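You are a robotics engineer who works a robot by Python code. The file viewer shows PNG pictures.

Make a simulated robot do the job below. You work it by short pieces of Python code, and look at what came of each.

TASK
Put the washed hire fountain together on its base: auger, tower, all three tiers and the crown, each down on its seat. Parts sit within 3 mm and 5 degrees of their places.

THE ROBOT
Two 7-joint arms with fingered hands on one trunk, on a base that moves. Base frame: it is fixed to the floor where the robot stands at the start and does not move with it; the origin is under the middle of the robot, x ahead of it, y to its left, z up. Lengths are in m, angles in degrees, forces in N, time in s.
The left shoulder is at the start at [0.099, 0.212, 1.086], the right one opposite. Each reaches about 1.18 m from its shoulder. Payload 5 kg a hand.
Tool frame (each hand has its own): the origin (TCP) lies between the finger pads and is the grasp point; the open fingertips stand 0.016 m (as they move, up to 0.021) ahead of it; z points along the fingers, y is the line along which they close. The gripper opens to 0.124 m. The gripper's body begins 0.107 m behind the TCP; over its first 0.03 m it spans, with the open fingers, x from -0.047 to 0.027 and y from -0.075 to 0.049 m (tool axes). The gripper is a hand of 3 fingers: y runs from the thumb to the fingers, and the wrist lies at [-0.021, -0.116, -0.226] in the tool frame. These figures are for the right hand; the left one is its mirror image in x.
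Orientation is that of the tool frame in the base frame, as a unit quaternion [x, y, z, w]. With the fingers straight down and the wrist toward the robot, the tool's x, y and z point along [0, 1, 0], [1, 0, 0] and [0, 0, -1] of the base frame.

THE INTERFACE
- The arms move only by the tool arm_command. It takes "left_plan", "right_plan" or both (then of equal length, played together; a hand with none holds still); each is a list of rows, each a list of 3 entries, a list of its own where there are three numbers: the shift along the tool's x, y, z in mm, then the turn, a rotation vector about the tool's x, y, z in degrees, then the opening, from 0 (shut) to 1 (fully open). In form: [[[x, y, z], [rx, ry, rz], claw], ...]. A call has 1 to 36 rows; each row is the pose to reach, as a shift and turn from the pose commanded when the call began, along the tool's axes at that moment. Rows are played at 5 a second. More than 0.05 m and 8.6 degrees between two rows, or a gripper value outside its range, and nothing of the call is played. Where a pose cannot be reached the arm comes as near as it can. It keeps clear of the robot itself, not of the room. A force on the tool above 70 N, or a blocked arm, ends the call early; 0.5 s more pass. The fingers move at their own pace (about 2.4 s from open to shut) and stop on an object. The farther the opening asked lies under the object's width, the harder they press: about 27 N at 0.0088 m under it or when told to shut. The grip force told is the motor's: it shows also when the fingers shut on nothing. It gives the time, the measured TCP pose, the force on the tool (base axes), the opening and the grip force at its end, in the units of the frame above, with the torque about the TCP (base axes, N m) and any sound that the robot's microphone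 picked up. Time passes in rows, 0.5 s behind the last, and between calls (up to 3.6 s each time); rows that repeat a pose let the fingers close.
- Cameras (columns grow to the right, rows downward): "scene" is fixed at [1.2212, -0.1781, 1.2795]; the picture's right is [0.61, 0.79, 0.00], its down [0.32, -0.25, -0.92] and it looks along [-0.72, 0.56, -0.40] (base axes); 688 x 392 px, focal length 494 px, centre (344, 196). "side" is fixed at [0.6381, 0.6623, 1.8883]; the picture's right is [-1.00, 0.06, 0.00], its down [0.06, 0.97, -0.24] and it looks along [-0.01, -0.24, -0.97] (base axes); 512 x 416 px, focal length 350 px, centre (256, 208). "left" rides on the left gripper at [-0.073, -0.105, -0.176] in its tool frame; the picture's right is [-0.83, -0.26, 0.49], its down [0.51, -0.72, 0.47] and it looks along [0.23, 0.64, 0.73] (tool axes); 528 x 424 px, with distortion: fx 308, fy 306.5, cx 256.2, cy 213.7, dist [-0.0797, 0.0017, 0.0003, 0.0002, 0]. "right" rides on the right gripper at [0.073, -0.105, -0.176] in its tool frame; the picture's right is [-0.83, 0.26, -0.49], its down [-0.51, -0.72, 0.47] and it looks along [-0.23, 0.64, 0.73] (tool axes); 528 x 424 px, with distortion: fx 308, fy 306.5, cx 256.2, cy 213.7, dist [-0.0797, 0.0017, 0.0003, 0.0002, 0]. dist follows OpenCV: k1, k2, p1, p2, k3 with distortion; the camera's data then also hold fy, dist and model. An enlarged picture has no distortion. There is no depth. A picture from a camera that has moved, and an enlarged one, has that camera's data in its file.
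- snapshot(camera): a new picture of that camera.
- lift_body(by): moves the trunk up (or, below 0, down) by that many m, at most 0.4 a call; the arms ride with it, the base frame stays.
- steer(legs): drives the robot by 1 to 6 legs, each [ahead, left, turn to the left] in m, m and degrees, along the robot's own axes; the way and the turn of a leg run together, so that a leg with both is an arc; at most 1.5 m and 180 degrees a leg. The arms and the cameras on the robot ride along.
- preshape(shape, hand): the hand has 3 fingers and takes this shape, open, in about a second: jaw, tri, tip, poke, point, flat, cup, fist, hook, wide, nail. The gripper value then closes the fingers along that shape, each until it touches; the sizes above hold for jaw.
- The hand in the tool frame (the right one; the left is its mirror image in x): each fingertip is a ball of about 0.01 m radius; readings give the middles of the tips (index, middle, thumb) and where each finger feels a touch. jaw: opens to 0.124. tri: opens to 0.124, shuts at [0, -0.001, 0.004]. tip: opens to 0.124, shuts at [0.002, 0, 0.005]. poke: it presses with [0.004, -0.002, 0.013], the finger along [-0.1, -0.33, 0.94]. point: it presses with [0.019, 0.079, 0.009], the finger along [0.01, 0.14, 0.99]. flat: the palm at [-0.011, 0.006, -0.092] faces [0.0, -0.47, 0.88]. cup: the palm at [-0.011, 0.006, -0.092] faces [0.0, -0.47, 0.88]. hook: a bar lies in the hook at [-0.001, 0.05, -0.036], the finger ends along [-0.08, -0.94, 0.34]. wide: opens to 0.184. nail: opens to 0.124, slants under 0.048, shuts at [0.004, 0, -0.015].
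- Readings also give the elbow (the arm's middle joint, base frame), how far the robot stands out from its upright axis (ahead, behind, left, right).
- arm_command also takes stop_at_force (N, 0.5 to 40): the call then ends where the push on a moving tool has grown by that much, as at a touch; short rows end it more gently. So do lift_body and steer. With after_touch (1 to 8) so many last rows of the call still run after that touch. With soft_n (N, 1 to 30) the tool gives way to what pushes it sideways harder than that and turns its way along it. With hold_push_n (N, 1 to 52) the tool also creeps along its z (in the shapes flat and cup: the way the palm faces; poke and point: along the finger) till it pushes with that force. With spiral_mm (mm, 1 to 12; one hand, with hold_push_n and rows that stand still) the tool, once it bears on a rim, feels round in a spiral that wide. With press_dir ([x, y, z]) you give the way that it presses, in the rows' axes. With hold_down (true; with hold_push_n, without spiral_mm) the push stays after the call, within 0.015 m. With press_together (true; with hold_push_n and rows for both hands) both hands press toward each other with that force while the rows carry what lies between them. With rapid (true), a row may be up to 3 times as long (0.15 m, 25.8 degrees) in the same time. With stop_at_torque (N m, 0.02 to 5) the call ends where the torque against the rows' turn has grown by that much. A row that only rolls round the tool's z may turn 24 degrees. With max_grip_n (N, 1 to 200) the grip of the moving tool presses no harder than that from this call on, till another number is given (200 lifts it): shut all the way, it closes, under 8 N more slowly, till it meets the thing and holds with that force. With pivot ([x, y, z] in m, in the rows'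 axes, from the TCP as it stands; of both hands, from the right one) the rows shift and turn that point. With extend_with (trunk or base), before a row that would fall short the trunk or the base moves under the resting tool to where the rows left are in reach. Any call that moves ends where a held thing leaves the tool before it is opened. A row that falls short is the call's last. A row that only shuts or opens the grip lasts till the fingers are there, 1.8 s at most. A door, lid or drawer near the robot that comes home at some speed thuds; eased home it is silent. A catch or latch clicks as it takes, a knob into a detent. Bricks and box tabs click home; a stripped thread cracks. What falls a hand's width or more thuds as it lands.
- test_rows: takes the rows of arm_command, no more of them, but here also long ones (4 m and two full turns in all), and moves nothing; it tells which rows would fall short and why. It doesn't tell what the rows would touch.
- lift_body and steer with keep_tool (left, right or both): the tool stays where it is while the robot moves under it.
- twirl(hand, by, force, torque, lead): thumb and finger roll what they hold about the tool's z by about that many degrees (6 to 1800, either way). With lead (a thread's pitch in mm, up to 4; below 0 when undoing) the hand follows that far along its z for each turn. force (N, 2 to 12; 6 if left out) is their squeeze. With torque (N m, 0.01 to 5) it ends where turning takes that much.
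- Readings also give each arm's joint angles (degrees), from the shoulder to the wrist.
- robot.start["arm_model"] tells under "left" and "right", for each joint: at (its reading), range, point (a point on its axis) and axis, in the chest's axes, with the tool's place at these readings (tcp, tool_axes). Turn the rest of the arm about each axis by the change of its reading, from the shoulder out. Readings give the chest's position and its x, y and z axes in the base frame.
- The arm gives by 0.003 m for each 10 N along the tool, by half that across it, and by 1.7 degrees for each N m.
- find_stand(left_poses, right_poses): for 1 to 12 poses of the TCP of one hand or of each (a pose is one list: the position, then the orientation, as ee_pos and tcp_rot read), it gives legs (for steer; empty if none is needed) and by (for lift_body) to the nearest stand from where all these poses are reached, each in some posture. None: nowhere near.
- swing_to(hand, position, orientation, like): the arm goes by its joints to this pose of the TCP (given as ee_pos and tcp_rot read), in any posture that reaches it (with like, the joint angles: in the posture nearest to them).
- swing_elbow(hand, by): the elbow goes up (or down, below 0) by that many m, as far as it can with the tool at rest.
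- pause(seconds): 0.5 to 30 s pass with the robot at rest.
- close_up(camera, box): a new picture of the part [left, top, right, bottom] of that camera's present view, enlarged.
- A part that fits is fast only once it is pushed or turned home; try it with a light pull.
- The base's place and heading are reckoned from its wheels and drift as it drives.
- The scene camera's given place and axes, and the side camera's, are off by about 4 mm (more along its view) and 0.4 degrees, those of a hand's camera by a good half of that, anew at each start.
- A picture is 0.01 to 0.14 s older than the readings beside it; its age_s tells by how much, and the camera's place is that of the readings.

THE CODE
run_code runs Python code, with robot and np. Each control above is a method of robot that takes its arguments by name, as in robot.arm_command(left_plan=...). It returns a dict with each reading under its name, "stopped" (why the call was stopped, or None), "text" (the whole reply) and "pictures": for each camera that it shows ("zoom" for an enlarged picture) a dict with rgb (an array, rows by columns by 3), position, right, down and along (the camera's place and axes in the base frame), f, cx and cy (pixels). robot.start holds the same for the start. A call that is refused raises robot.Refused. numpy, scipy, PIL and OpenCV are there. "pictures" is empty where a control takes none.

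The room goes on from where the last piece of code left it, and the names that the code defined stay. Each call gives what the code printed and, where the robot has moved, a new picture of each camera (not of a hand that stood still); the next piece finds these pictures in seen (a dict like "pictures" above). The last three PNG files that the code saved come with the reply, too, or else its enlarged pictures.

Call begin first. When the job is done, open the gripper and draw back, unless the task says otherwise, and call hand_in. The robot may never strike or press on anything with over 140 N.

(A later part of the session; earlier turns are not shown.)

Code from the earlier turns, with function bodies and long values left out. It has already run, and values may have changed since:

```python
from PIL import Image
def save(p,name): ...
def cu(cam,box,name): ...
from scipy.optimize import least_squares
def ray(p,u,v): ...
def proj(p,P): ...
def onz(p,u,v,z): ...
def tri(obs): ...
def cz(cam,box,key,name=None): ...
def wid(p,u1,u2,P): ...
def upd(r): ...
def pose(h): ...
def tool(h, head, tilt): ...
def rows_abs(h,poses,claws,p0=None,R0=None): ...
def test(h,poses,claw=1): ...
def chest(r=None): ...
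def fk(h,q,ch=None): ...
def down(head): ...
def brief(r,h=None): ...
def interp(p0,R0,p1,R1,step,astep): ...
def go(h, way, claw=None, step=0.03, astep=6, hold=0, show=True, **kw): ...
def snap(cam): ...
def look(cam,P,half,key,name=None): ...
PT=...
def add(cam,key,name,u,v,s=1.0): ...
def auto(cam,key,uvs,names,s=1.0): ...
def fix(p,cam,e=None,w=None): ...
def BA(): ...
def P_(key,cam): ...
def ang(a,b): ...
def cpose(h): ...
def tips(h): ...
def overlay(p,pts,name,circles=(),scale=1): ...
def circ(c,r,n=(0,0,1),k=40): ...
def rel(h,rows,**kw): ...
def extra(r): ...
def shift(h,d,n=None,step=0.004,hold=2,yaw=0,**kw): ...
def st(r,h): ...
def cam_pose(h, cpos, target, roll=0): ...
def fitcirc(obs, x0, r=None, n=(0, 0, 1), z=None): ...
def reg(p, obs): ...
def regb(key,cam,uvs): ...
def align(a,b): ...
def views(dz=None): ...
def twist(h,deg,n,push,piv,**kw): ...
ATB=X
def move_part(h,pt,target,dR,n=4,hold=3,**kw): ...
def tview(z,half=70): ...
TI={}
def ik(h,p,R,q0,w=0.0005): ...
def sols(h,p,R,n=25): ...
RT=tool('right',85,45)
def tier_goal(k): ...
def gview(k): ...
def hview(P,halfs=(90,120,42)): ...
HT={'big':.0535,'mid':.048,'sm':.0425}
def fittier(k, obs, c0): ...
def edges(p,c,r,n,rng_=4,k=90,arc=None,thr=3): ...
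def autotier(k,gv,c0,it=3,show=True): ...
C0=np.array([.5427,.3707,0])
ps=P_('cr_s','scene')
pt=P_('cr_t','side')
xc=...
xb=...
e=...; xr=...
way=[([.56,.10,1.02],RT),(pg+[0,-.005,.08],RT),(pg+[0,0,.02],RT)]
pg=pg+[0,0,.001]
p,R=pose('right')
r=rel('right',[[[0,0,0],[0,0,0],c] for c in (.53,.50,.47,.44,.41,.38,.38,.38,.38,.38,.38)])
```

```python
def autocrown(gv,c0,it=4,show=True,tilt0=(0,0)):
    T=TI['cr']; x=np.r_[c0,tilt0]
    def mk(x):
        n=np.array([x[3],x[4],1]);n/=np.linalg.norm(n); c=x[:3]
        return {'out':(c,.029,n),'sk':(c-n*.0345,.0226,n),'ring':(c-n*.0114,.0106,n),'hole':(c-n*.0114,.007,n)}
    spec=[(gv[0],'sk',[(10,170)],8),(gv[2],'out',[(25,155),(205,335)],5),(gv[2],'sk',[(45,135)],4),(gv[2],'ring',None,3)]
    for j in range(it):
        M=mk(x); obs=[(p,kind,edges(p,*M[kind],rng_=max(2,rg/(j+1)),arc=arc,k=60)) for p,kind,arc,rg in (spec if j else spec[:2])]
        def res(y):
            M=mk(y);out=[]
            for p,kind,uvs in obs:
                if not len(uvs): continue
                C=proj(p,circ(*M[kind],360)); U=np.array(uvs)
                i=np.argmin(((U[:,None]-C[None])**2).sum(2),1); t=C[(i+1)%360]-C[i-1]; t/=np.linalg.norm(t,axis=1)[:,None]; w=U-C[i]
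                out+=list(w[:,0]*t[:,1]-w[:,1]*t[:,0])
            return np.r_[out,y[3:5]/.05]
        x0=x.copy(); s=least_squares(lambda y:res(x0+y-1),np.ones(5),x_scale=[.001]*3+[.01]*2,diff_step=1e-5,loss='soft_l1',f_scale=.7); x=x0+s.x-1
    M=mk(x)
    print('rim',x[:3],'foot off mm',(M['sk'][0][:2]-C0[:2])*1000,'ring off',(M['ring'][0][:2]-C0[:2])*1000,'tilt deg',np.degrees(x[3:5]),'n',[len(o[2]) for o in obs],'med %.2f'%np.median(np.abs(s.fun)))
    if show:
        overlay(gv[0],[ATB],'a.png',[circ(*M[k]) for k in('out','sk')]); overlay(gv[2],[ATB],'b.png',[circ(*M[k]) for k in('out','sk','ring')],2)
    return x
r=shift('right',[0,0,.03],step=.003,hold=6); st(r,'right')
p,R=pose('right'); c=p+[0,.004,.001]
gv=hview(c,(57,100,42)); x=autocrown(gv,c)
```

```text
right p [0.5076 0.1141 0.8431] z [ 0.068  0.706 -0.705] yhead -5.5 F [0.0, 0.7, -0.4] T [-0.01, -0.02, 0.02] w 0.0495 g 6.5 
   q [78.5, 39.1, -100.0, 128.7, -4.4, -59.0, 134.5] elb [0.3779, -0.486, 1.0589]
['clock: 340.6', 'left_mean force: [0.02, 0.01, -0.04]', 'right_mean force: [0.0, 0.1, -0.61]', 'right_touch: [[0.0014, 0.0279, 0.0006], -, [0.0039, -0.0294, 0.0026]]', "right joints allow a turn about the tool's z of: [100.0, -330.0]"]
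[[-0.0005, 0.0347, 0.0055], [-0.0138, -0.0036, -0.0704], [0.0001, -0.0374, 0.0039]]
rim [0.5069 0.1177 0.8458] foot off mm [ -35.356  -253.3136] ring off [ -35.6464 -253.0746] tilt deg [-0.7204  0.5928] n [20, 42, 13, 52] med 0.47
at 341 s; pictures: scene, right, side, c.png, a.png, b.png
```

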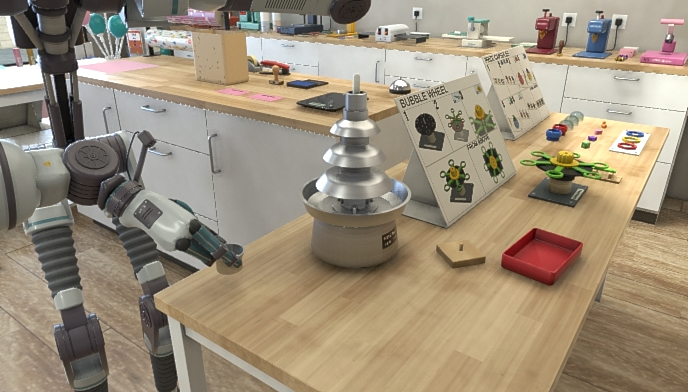

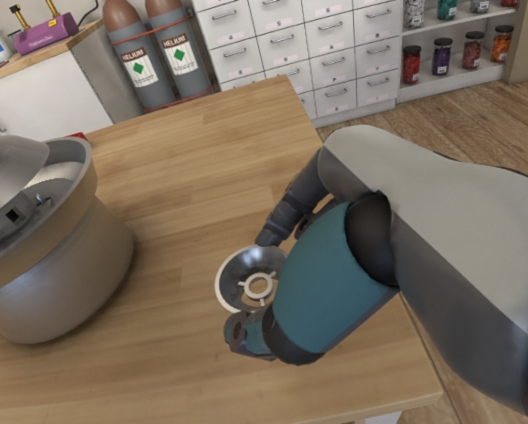

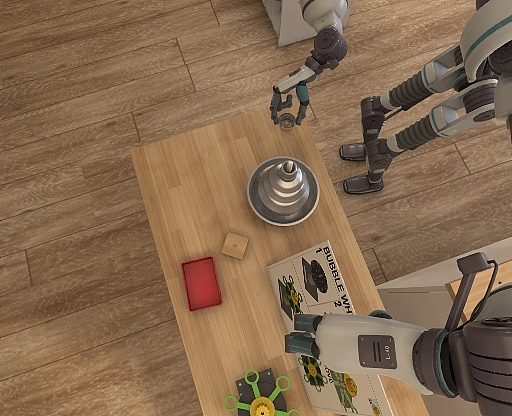

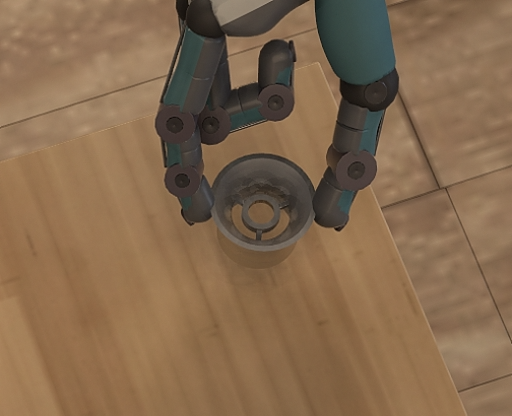

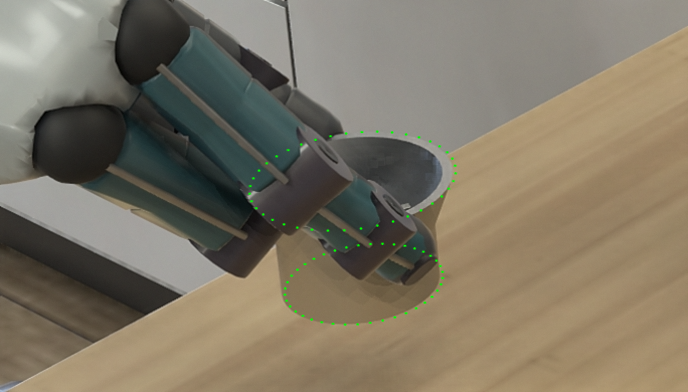

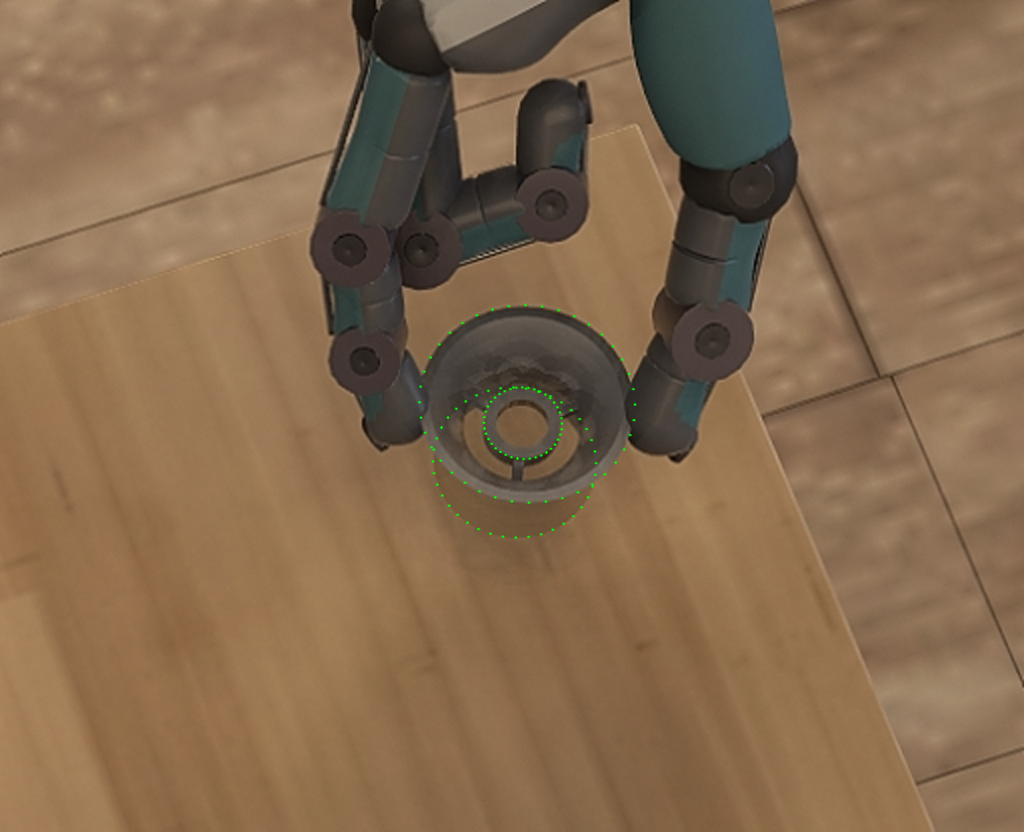

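```python
r=go('right',[([.53,.13,1.0],RT),([.54,.2,1.18],RT)],step=.018,hold=0); print(r['right_grasp_force'],r['right_grip_width'])
r=go('right',[([.5428,.3670,1.175],RT)],step=.015,hold=5); st(r,'right')
p,R=pose('right'); c=C0+[0,0,p[2]+.002]
gv=hview(c-[0,0,.02],(57,100,42)); x=autocrown(gv,c)
```

```text
right p [0.5358 0.2005 1.1814] z [ 0.064  0.707 -0.705] yhead -5.0 F [-0.6, -0.5, -0.5] T [0.02, 0.01, 0.03] w 0.0495 g 6.8 
   q [109.8, 26.4, -81.2, 134.0, 40.8, -77.4, 131.0] elb [0.5046, -0.3937, 1.2678]
6.8 0.0495
right p [0.5438 0.3675 1.1741] z [ 0.064  0.706 -0.706] yhead -4.9 F [-0.9, 0.3, 0.1] T [-0.03, -0.03, -0.03] w 0.0502 g 12.1 
   q [109.8, 5.0, -83.7, 116.4, 36.6, -80.0, 133.8] elb [0.5395, -0.2206, 1.2647]
right p [0.5438 0.3675 1.1741] z [ 0.064  0.706 -0.706] yhead -4.9 F [-0.9, 0.3, 0.1] T [-0.03, -0.03, -0.03] w 0.0502 g 12.1 
   q [109.8, 5.0, -83.7, 116.4, 36.6, -80.0, 133.8] elb [0.5395, -0.2206, 1.2647]
['clock: 349.0', 'left_mean force: [0.1, 0.0, 0.24]', 'right_mean force: [0.15, -0.03, -0.66]', 'right_touch: [[0.0009, 0.0283, 0.0008], -, [0.0026, -0.0285, 0.0015]]', "right joints allow a turn about the tool's z of: [70.0, -360.0]"]
[[-0.0005, 0.0347, 0.0055], [-0.0132, -0.0045, -0.0684], [0.0003, -0.035, 0.0027]]
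rim [0.545  0.3715 1.1767] foot off mm [2.4007 0.8262] ring off [2.304  0.7895] tilt deg [-0.24   -0.0912] n [14, 44, 12, 57] med 0.37
at 349 s; pictures: scene, right, side, c.png, a.png, b.png
```

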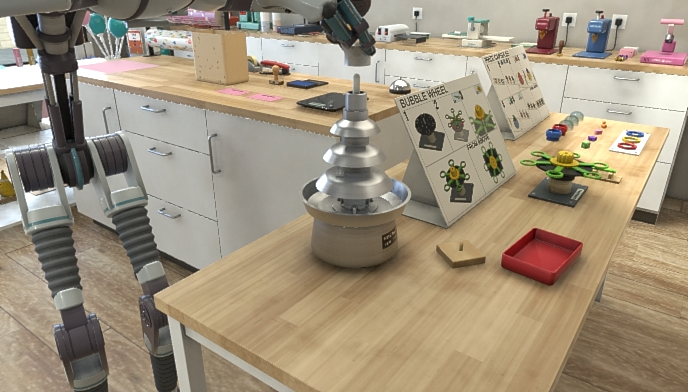

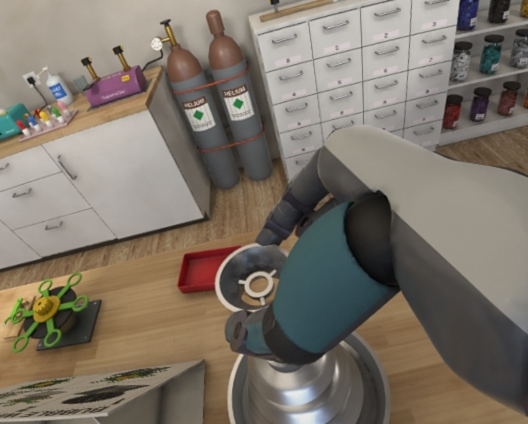

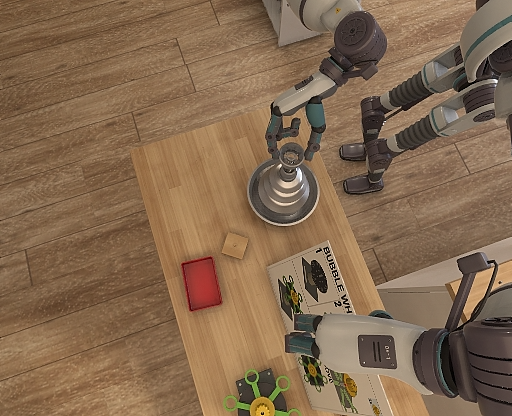

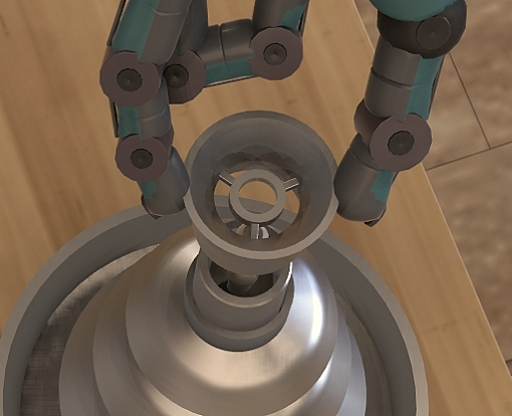

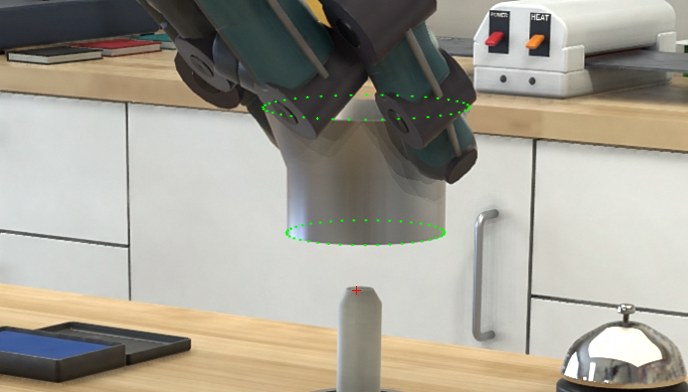

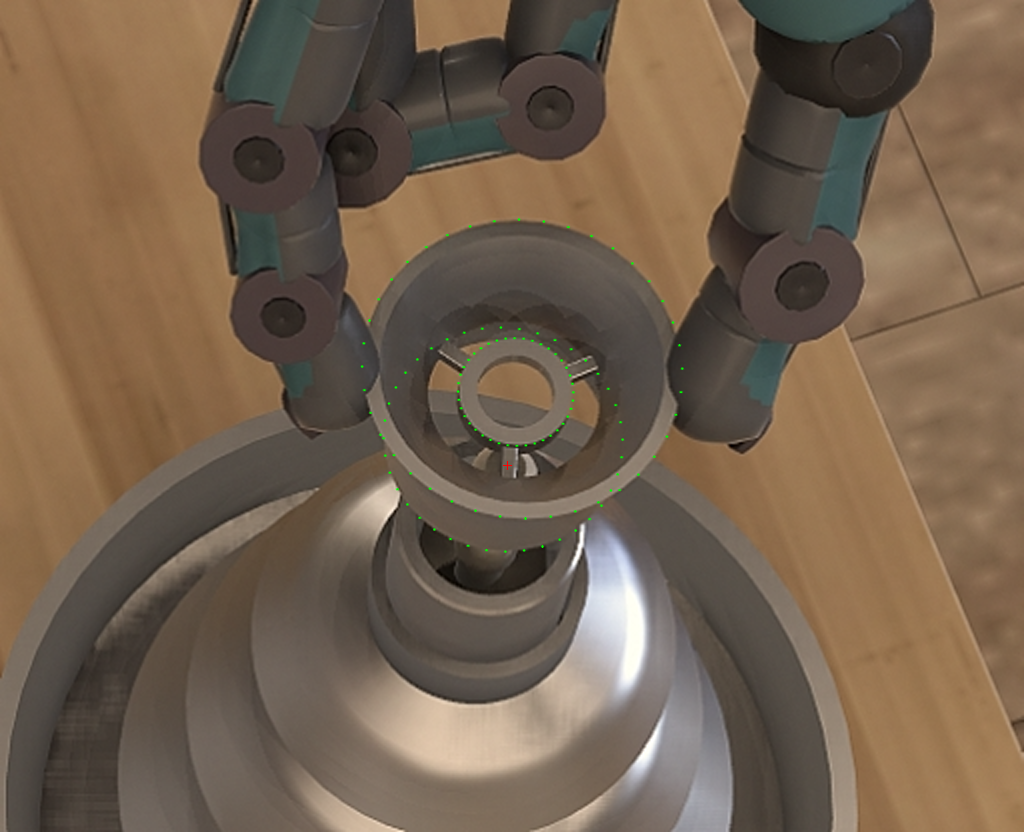

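```python
r=shift('right',[-.0021,-.0005,-.003],n=2,hold=0)
r=shift('right',[0,0,1.146-(x[2]-.003)],step=.003,hold=4,stop_at_force=2); st(r,'right')
p,R=pose('right'); c=C0+[0,0,p[2]+.0026]
gv=hview(c-[0,0,.02],(57,80,42)); x=autocrown(gv,c)
```

```text
right p [0.5407 0.366  1.1415] z [ 0.053  0.703 -0.709] yhead -4.6 F [0.0, -0.7, 0.7] T [0.0, -0.01, 0.04] w 0.0491 g 6.6 
   q [108.0, 5.3, -86.0, 116.7, 34.2, -78.8, 134.3] elb [0.5353, -0.2203, 1.2478]
['clock: 352.8', 'left_mean force: [-0.11, 0.23, -0.23]', 'right_mean force: [-0.3, 0.13, -0.76]', 'right_touch: [[0.0013, 0.0277, 0.0017], -, [0.0028, -0.0279, 0.0021]]', "right joints allow a turn about the tool's z of: [70.0, -360.0]"]
[[-0.0005, 0.0347, 0.0055], [-0.0127, -0.003, -0.0707], [0.0004, -0.0362, 0.0039]]
rim [0.5424 0.3707 1.1459] foot off mm [-0.1415 -0.2807] ring off [-0.2781 -0.105 ] tilt deg [-0.3389  0.4358] n [16, 43, 11, 58] med 0.29
at 353 s; pictures: scene, right, side, c.png, a.png, b.png
```

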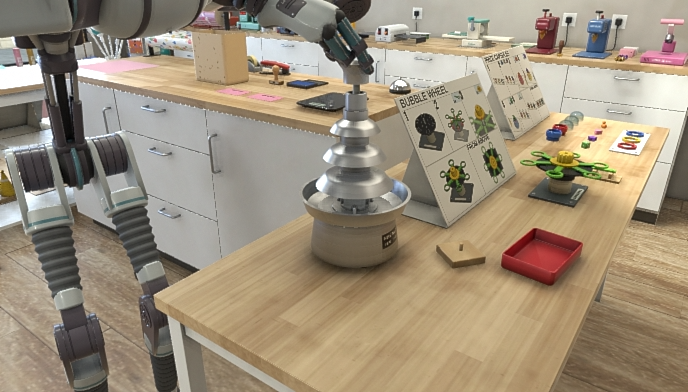

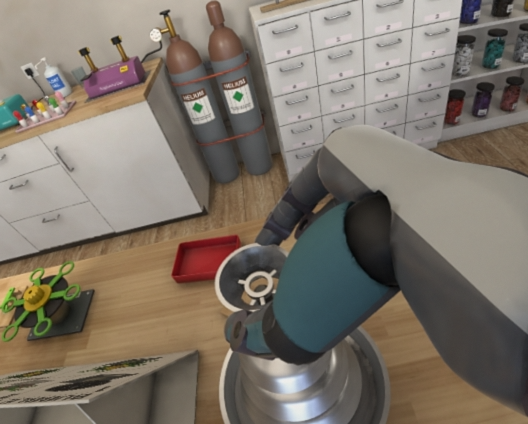

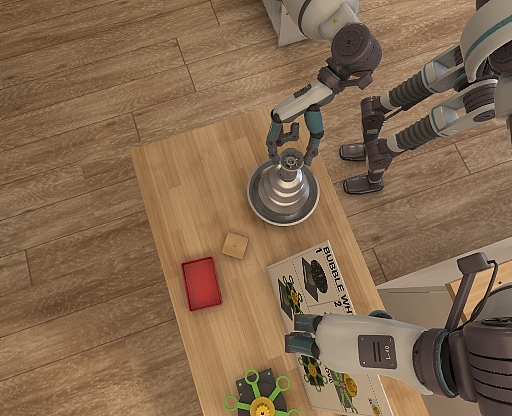

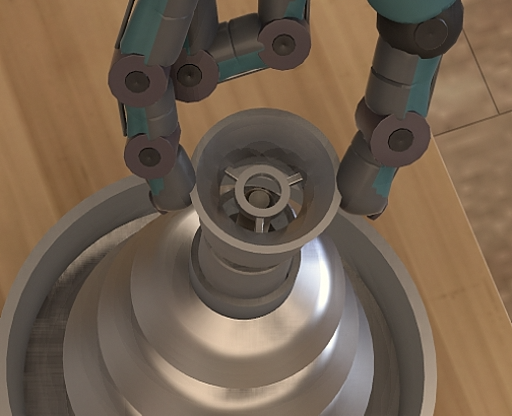

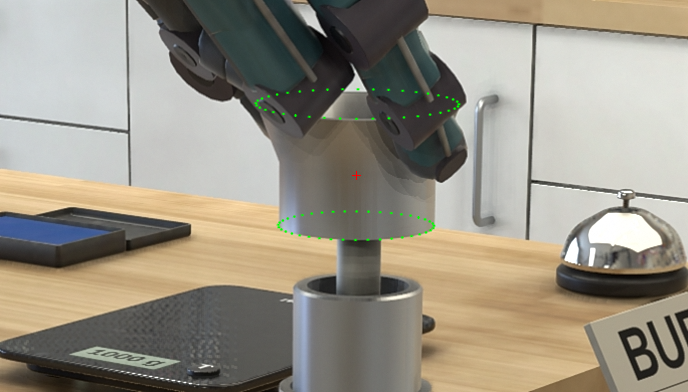

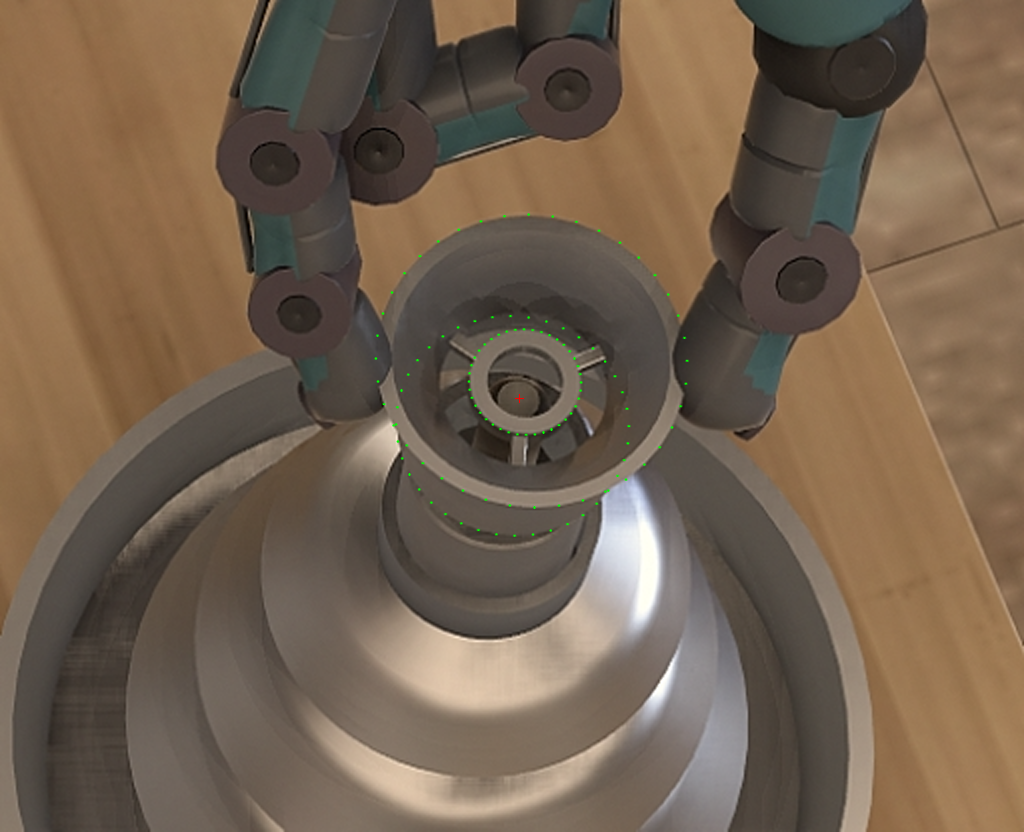

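```python
r=shift('right',[.0004,.0003,0],n=1,hold=0)
r=shift('right',[0,0,-.042],step=.0015,hold=2,stop_at_force=2.5); st(r,'right')
p,R=pose('right'); c=C0+[0,0,p[2]+.003]
gv=hview(c-[0,0,.02],(57,80,42)); x=autocrown(gv,c)
```

```text
right p [0.5422 0.3668 1.0997] z [ 0.053  0.703 -0.709] yhead -4.6 F [-0.4, 0.4, -0.2] T [0.0, -0.05, 0.0] w 0.046 g 0.4 
   q [105.5, 5.7, -89.2, 116.5, 30.1, -77.3, 135.6] elb [0.5366, -0.2245, 1.2251]
['clock: 359.5', 'left_mean force: [0.16, 0.09, -0.01]', 'right_mean force: [0.46, -0.31, 0.05]', 'right_touch: [[0.0023, 0.0239, 0.0017], -, [0.0044, -0.0244, 0.0026]]', "right joints allow a turn about the tool's z of: [70.0, -360.0]"]
[[0.0005, 0.0321, 0.0048], [-0.013, -0.0035, -0.0601], [-0.0001, -0.0348, 0.0033]]
rim [0.5431 0.3715 1.1034] foot off mm [ 0.582  -2.4489] ring off [ 0.4722 -0.3023] tilt deg [-0.2735  5.3474] n [9, 25, 5, 23] med 0.79
at 360 s; pictures: scene, right, side, c.png, a.png, b.png
```

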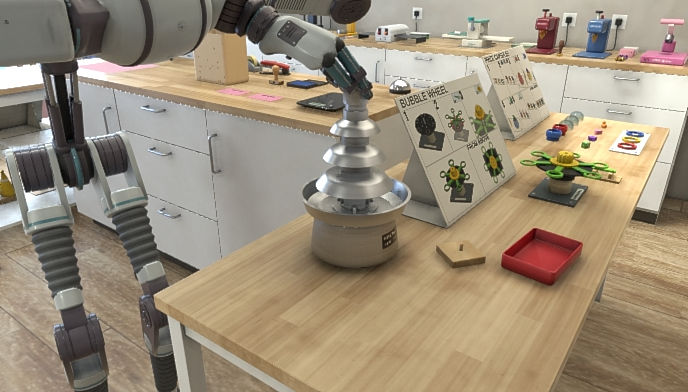

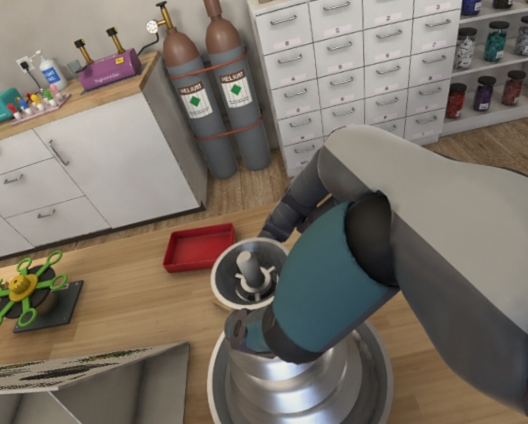

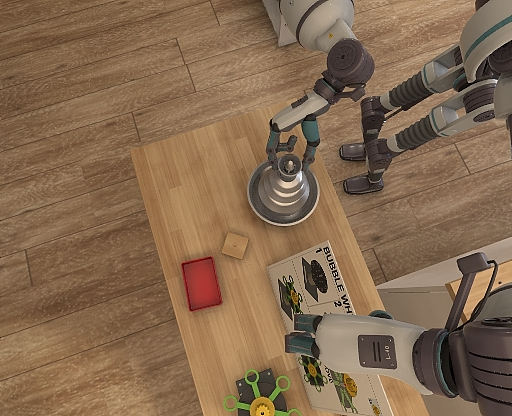

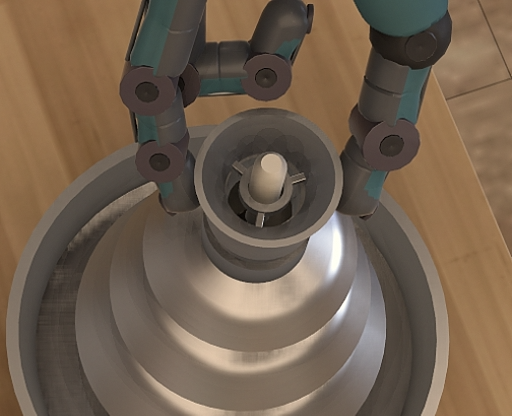

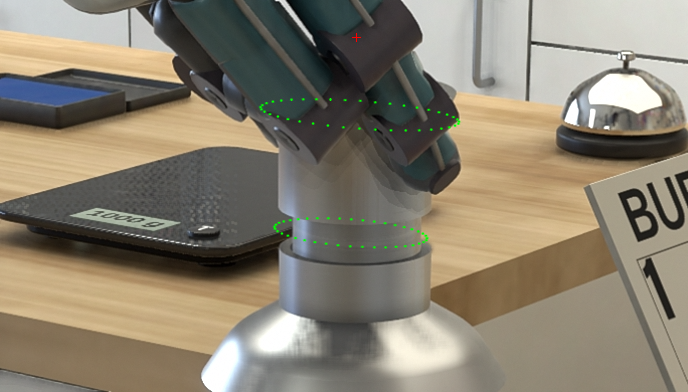

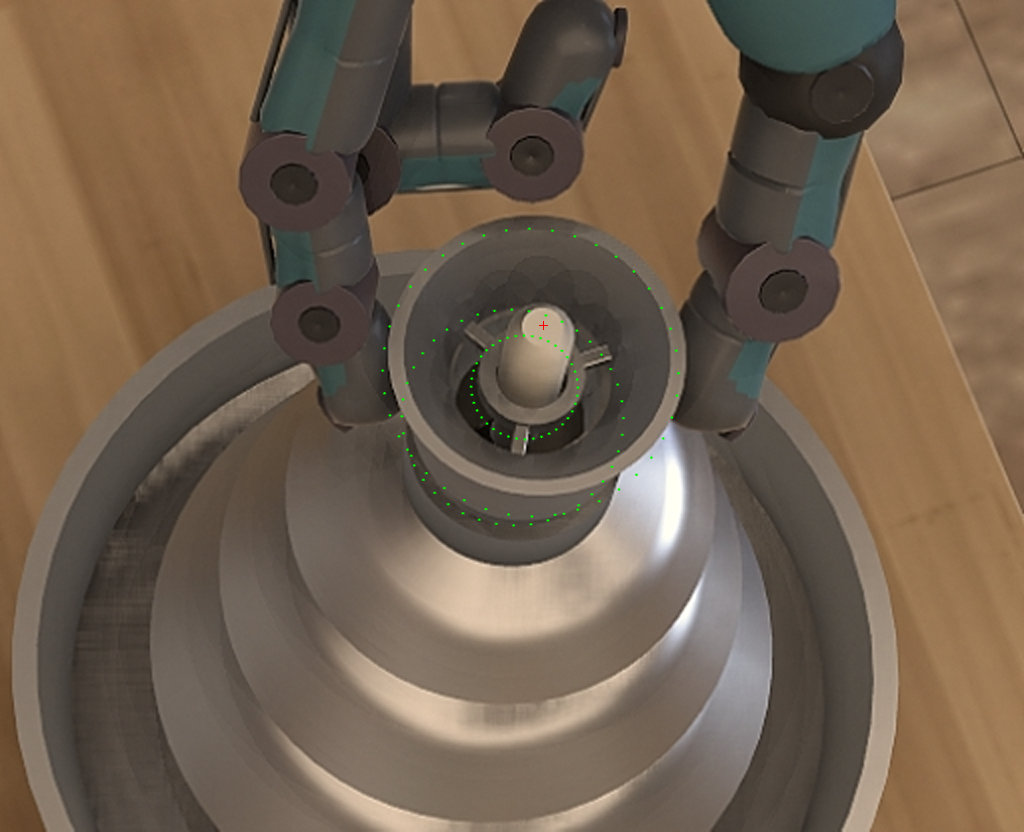

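```python
r=rel('right',[[[0,0,0],[0,0,0],c] for c in (.43,.5,.58,.66,.66,.66,.66)])
p,R=pose('right')
r=go('right',[(p+R.apply([0,0,-.03]),RT),(p+R.apply([0,0,-.12]),RT)],step=.01,hold=1,stop_at_force=3)
r=go('right',[([.60,.14,1.2],RT)],step=.025,hold=3)
gv=hview(C0+[0,0,1.09],(57,80,42)); x=autocrown(gv,C0+[0,0,1.1105])
```

```text
right p [0.5344 0.2821 1.1856] z [ 0.065  0.704 -0.708] yhead -5.1 F [0.1, -0.3, -0.7] T [0.0, 0.02, -0.01] w 0.0808 g 0.1 
   q [110.7, 15.1, -82.3, 126.5, 39.2, -80.5, 133.5] elb [0.5305, -0.3038, 1.2743]
right p [0.5988 0.1416 1.198 ] z [ 0.065  0.704 -0.708] yhead -5.1 F [0.3, 0.9, -0.8] T [-0.02, -0.02, -0.01] w 0.0808 g 0.0 
   q [110.3, 35.5, -79.0, 130.2, 46.6, -68.8, 121.4] elb [0.4692, -0.46, 1.2716]
rim [0.5424 0.3704 1.1106] foot off mm [-0.2721 -0.3504] ring off [-0.2589 -0.2883] tilt deg [0.0326 0.154 ] n [18, 44, 14, 50] med 0.25
at 371 s; pictures: scene, right, side, c.png, a.png, b.png
```

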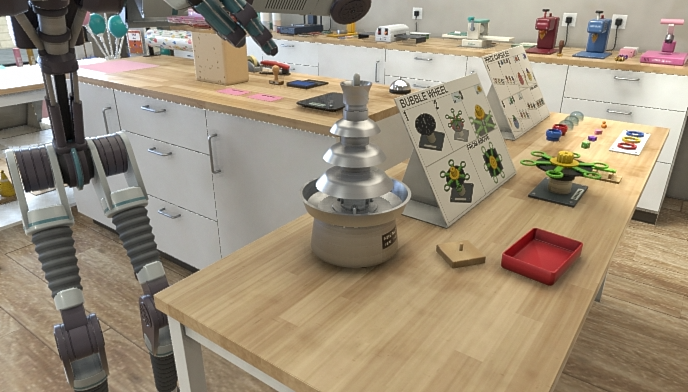

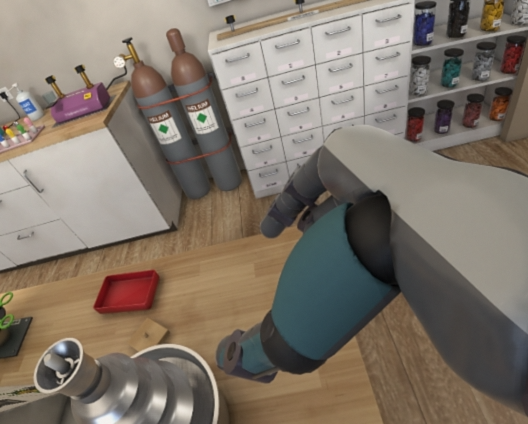

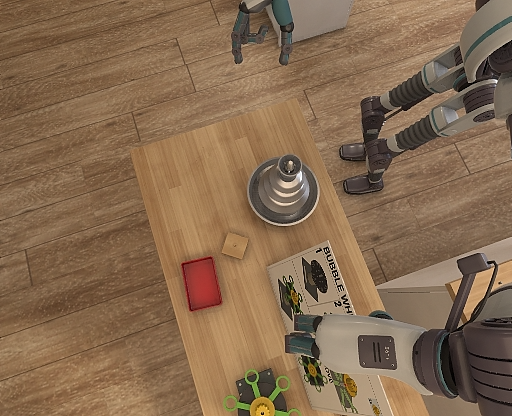

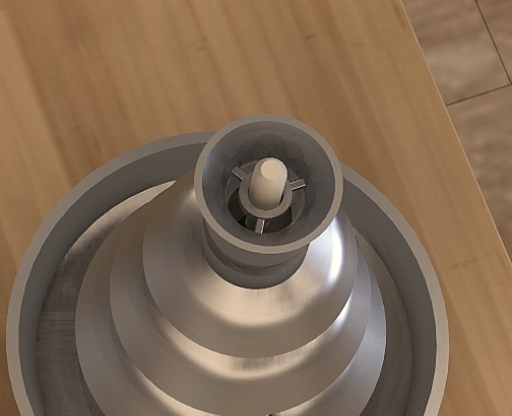

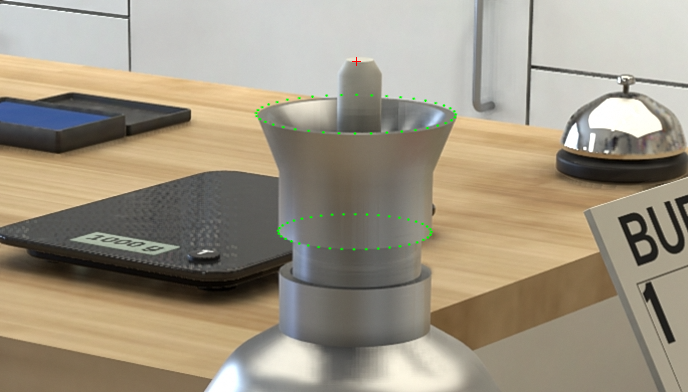

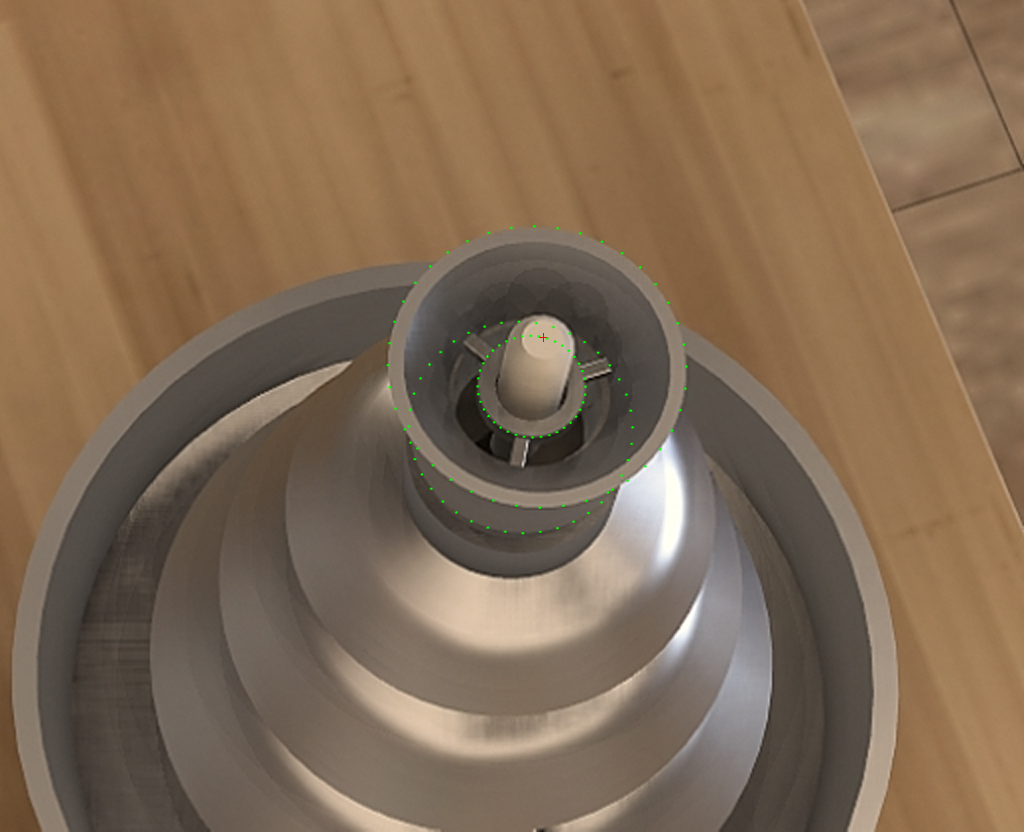

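```python
# bore lengths from the pictures on the table
for k,uv in (('big',(355,113)),('mid',(362,153)),('sm',(335,174))):
    ps=P_(k+'_s','scene'); c=TI[k]['c']; zs=np.arange(.01,.03,.0001)
    far=lambda z:[q for q in circ(c-[0,0,z],TI[k]['ri'],k=720) if (q-c)[:2]@(c-ps['position'])[:2]>0]
    print(k,'bore length',zs[np.argmin([np.linalg.norm(proj(ps,np.array(far(z)))-uv,axis=1).min() for z in zs])])
ps=P_('tw_s','scene')
overlay(ps,[],'a.png',[circ(C0+[0,0,z],r_) for z,r_ in ((.9693-.02,.0265),(1.0172-.02,.0235),(1.064-.02,.0205),(1.0935,.0176))],3)
Image.open('a.png').crop((850,100,1300,900)).save('a.png')
r=go('right',[([.62,.02,1.25],RT)],claw=1.0,step=.025,hold=6)
r=go('left',[(None,None)],claw=1.0,hold=8)
look('scene',C0+[0,0,.99],160,'tmp','b.png'); look('scene',C0+[0,0,.885],57,'fin_b'); 
overlay(P_('fin_b','scene'),[PT[n] for n in('pA','pB','pC')],'c.png',[circ(C0+[0,0,.8755],.0438)])
for k,z in(('big',.9693),('mid',1.0172),('sm',1.064)):
    gv=[fix(look('scene',C0+[0,0,z-.02],80,'t1'),'scene'),None,fix(look('side',C0+[0,0,z-.02],42,'t2'),'side')]
    x=autotier(k,gv,C0+[0,0,z],show=False)
```

```text
big bore length 0.01949999999999994
mid bore length 0.017999999999999954
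sm bore length 0.019399999999999945
right p [0.6208 0.0183 1.2533] z [ 0.064  0.707 -0.704] yhead -5.1 F [0.3, 0.4, 0.7] T [-0.02, 0.04, 0.0] w 0.1151 g 0.1 
   q [114.3, 51.6, -75.0, 130.9, 61.7, -60.9, 108.2] elb [0.3842, -0.5654, 1.3027]
left p [0.5215 0.7196 1.3317] z [ 0.001  0.001 -1.   ] yhead -0.2 F [-0.1, 0.4, 0.3] T [-0.02, 0.01, 0.0] w 0.1172 g 0.0 
   q [35.9, 81.4, 33.6, 92.4, 82.6, -99.5, -2.6] elb [0.1021, 0.689, 1.2435]
centre [0.5419 0.3706 0.9695] off mm [-0.8079 -0.1482] tilt deg [-0.3618  0.5428] h 0.0500 n [44, 53, 2] med 0.26
centre [0.5418 0.3705 1.0174] off mm [-0.8932 -0.2468] tilt deg [-0.2588  0.2617] h 0.0439 n [45, 52, 4] med 0.29
centre [0.5423 0.3705 1.0653] off mm [-0.4362 -0.207 ] tilt deg [0.2452 0.049 ] h 0.0400 n [44, 53, 24] med 0.28
at 382 s; pictures: scene, right, left, side, a.png, b.png, c.png
```

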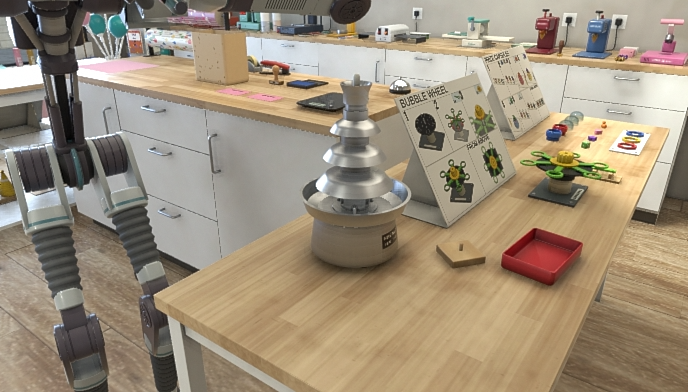

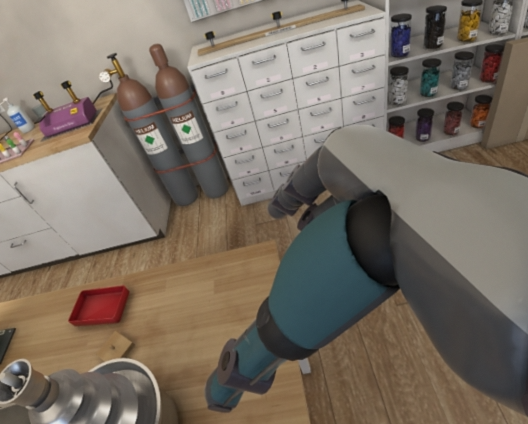

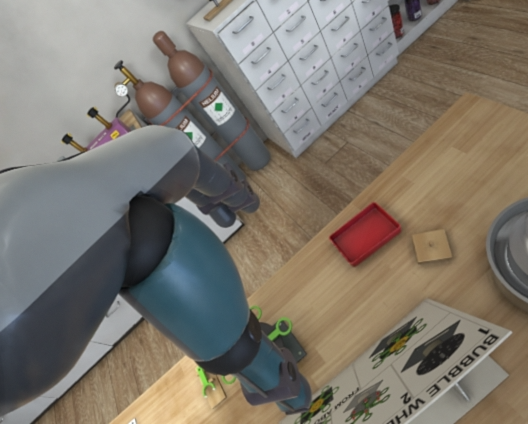

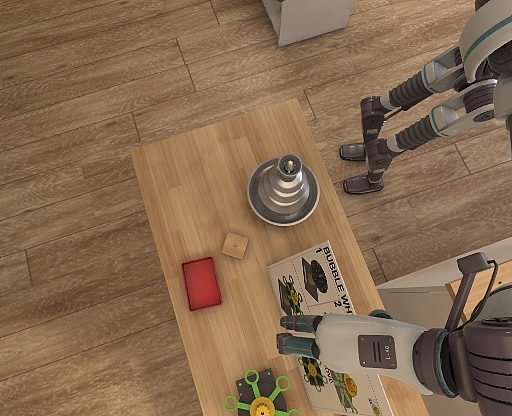

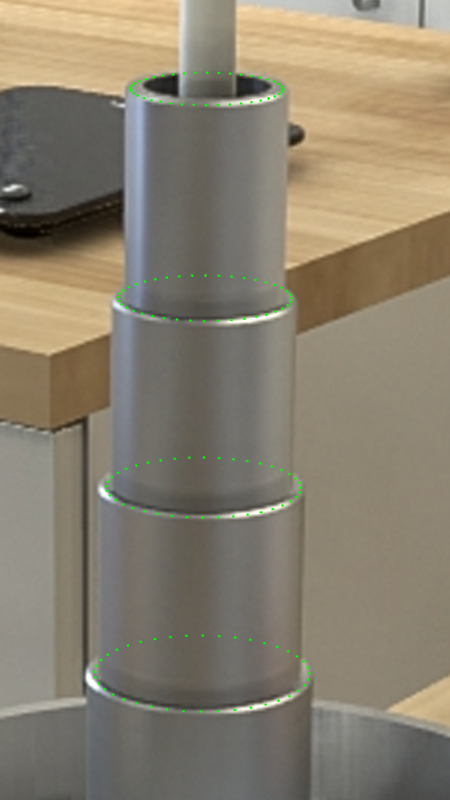

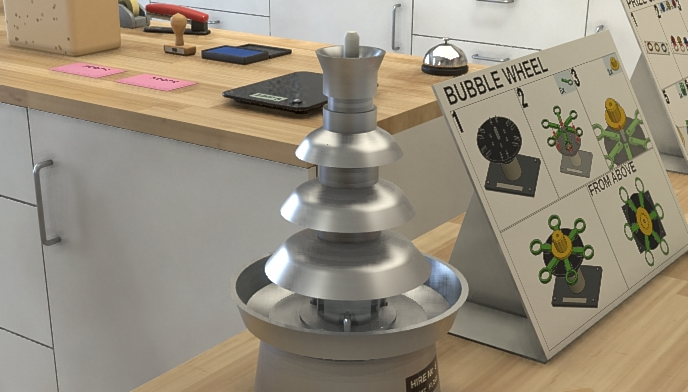

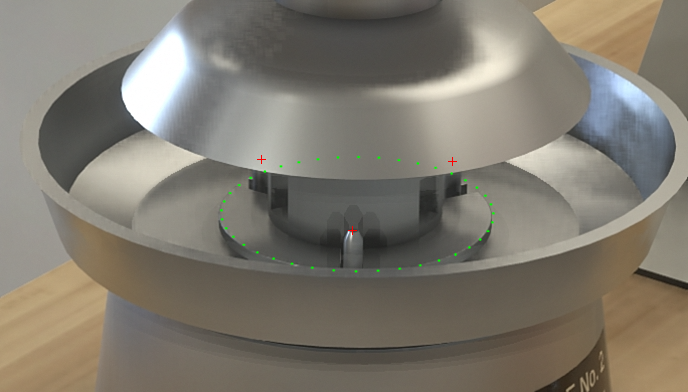

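Request:
hand_in()

```text
Handed in.
```

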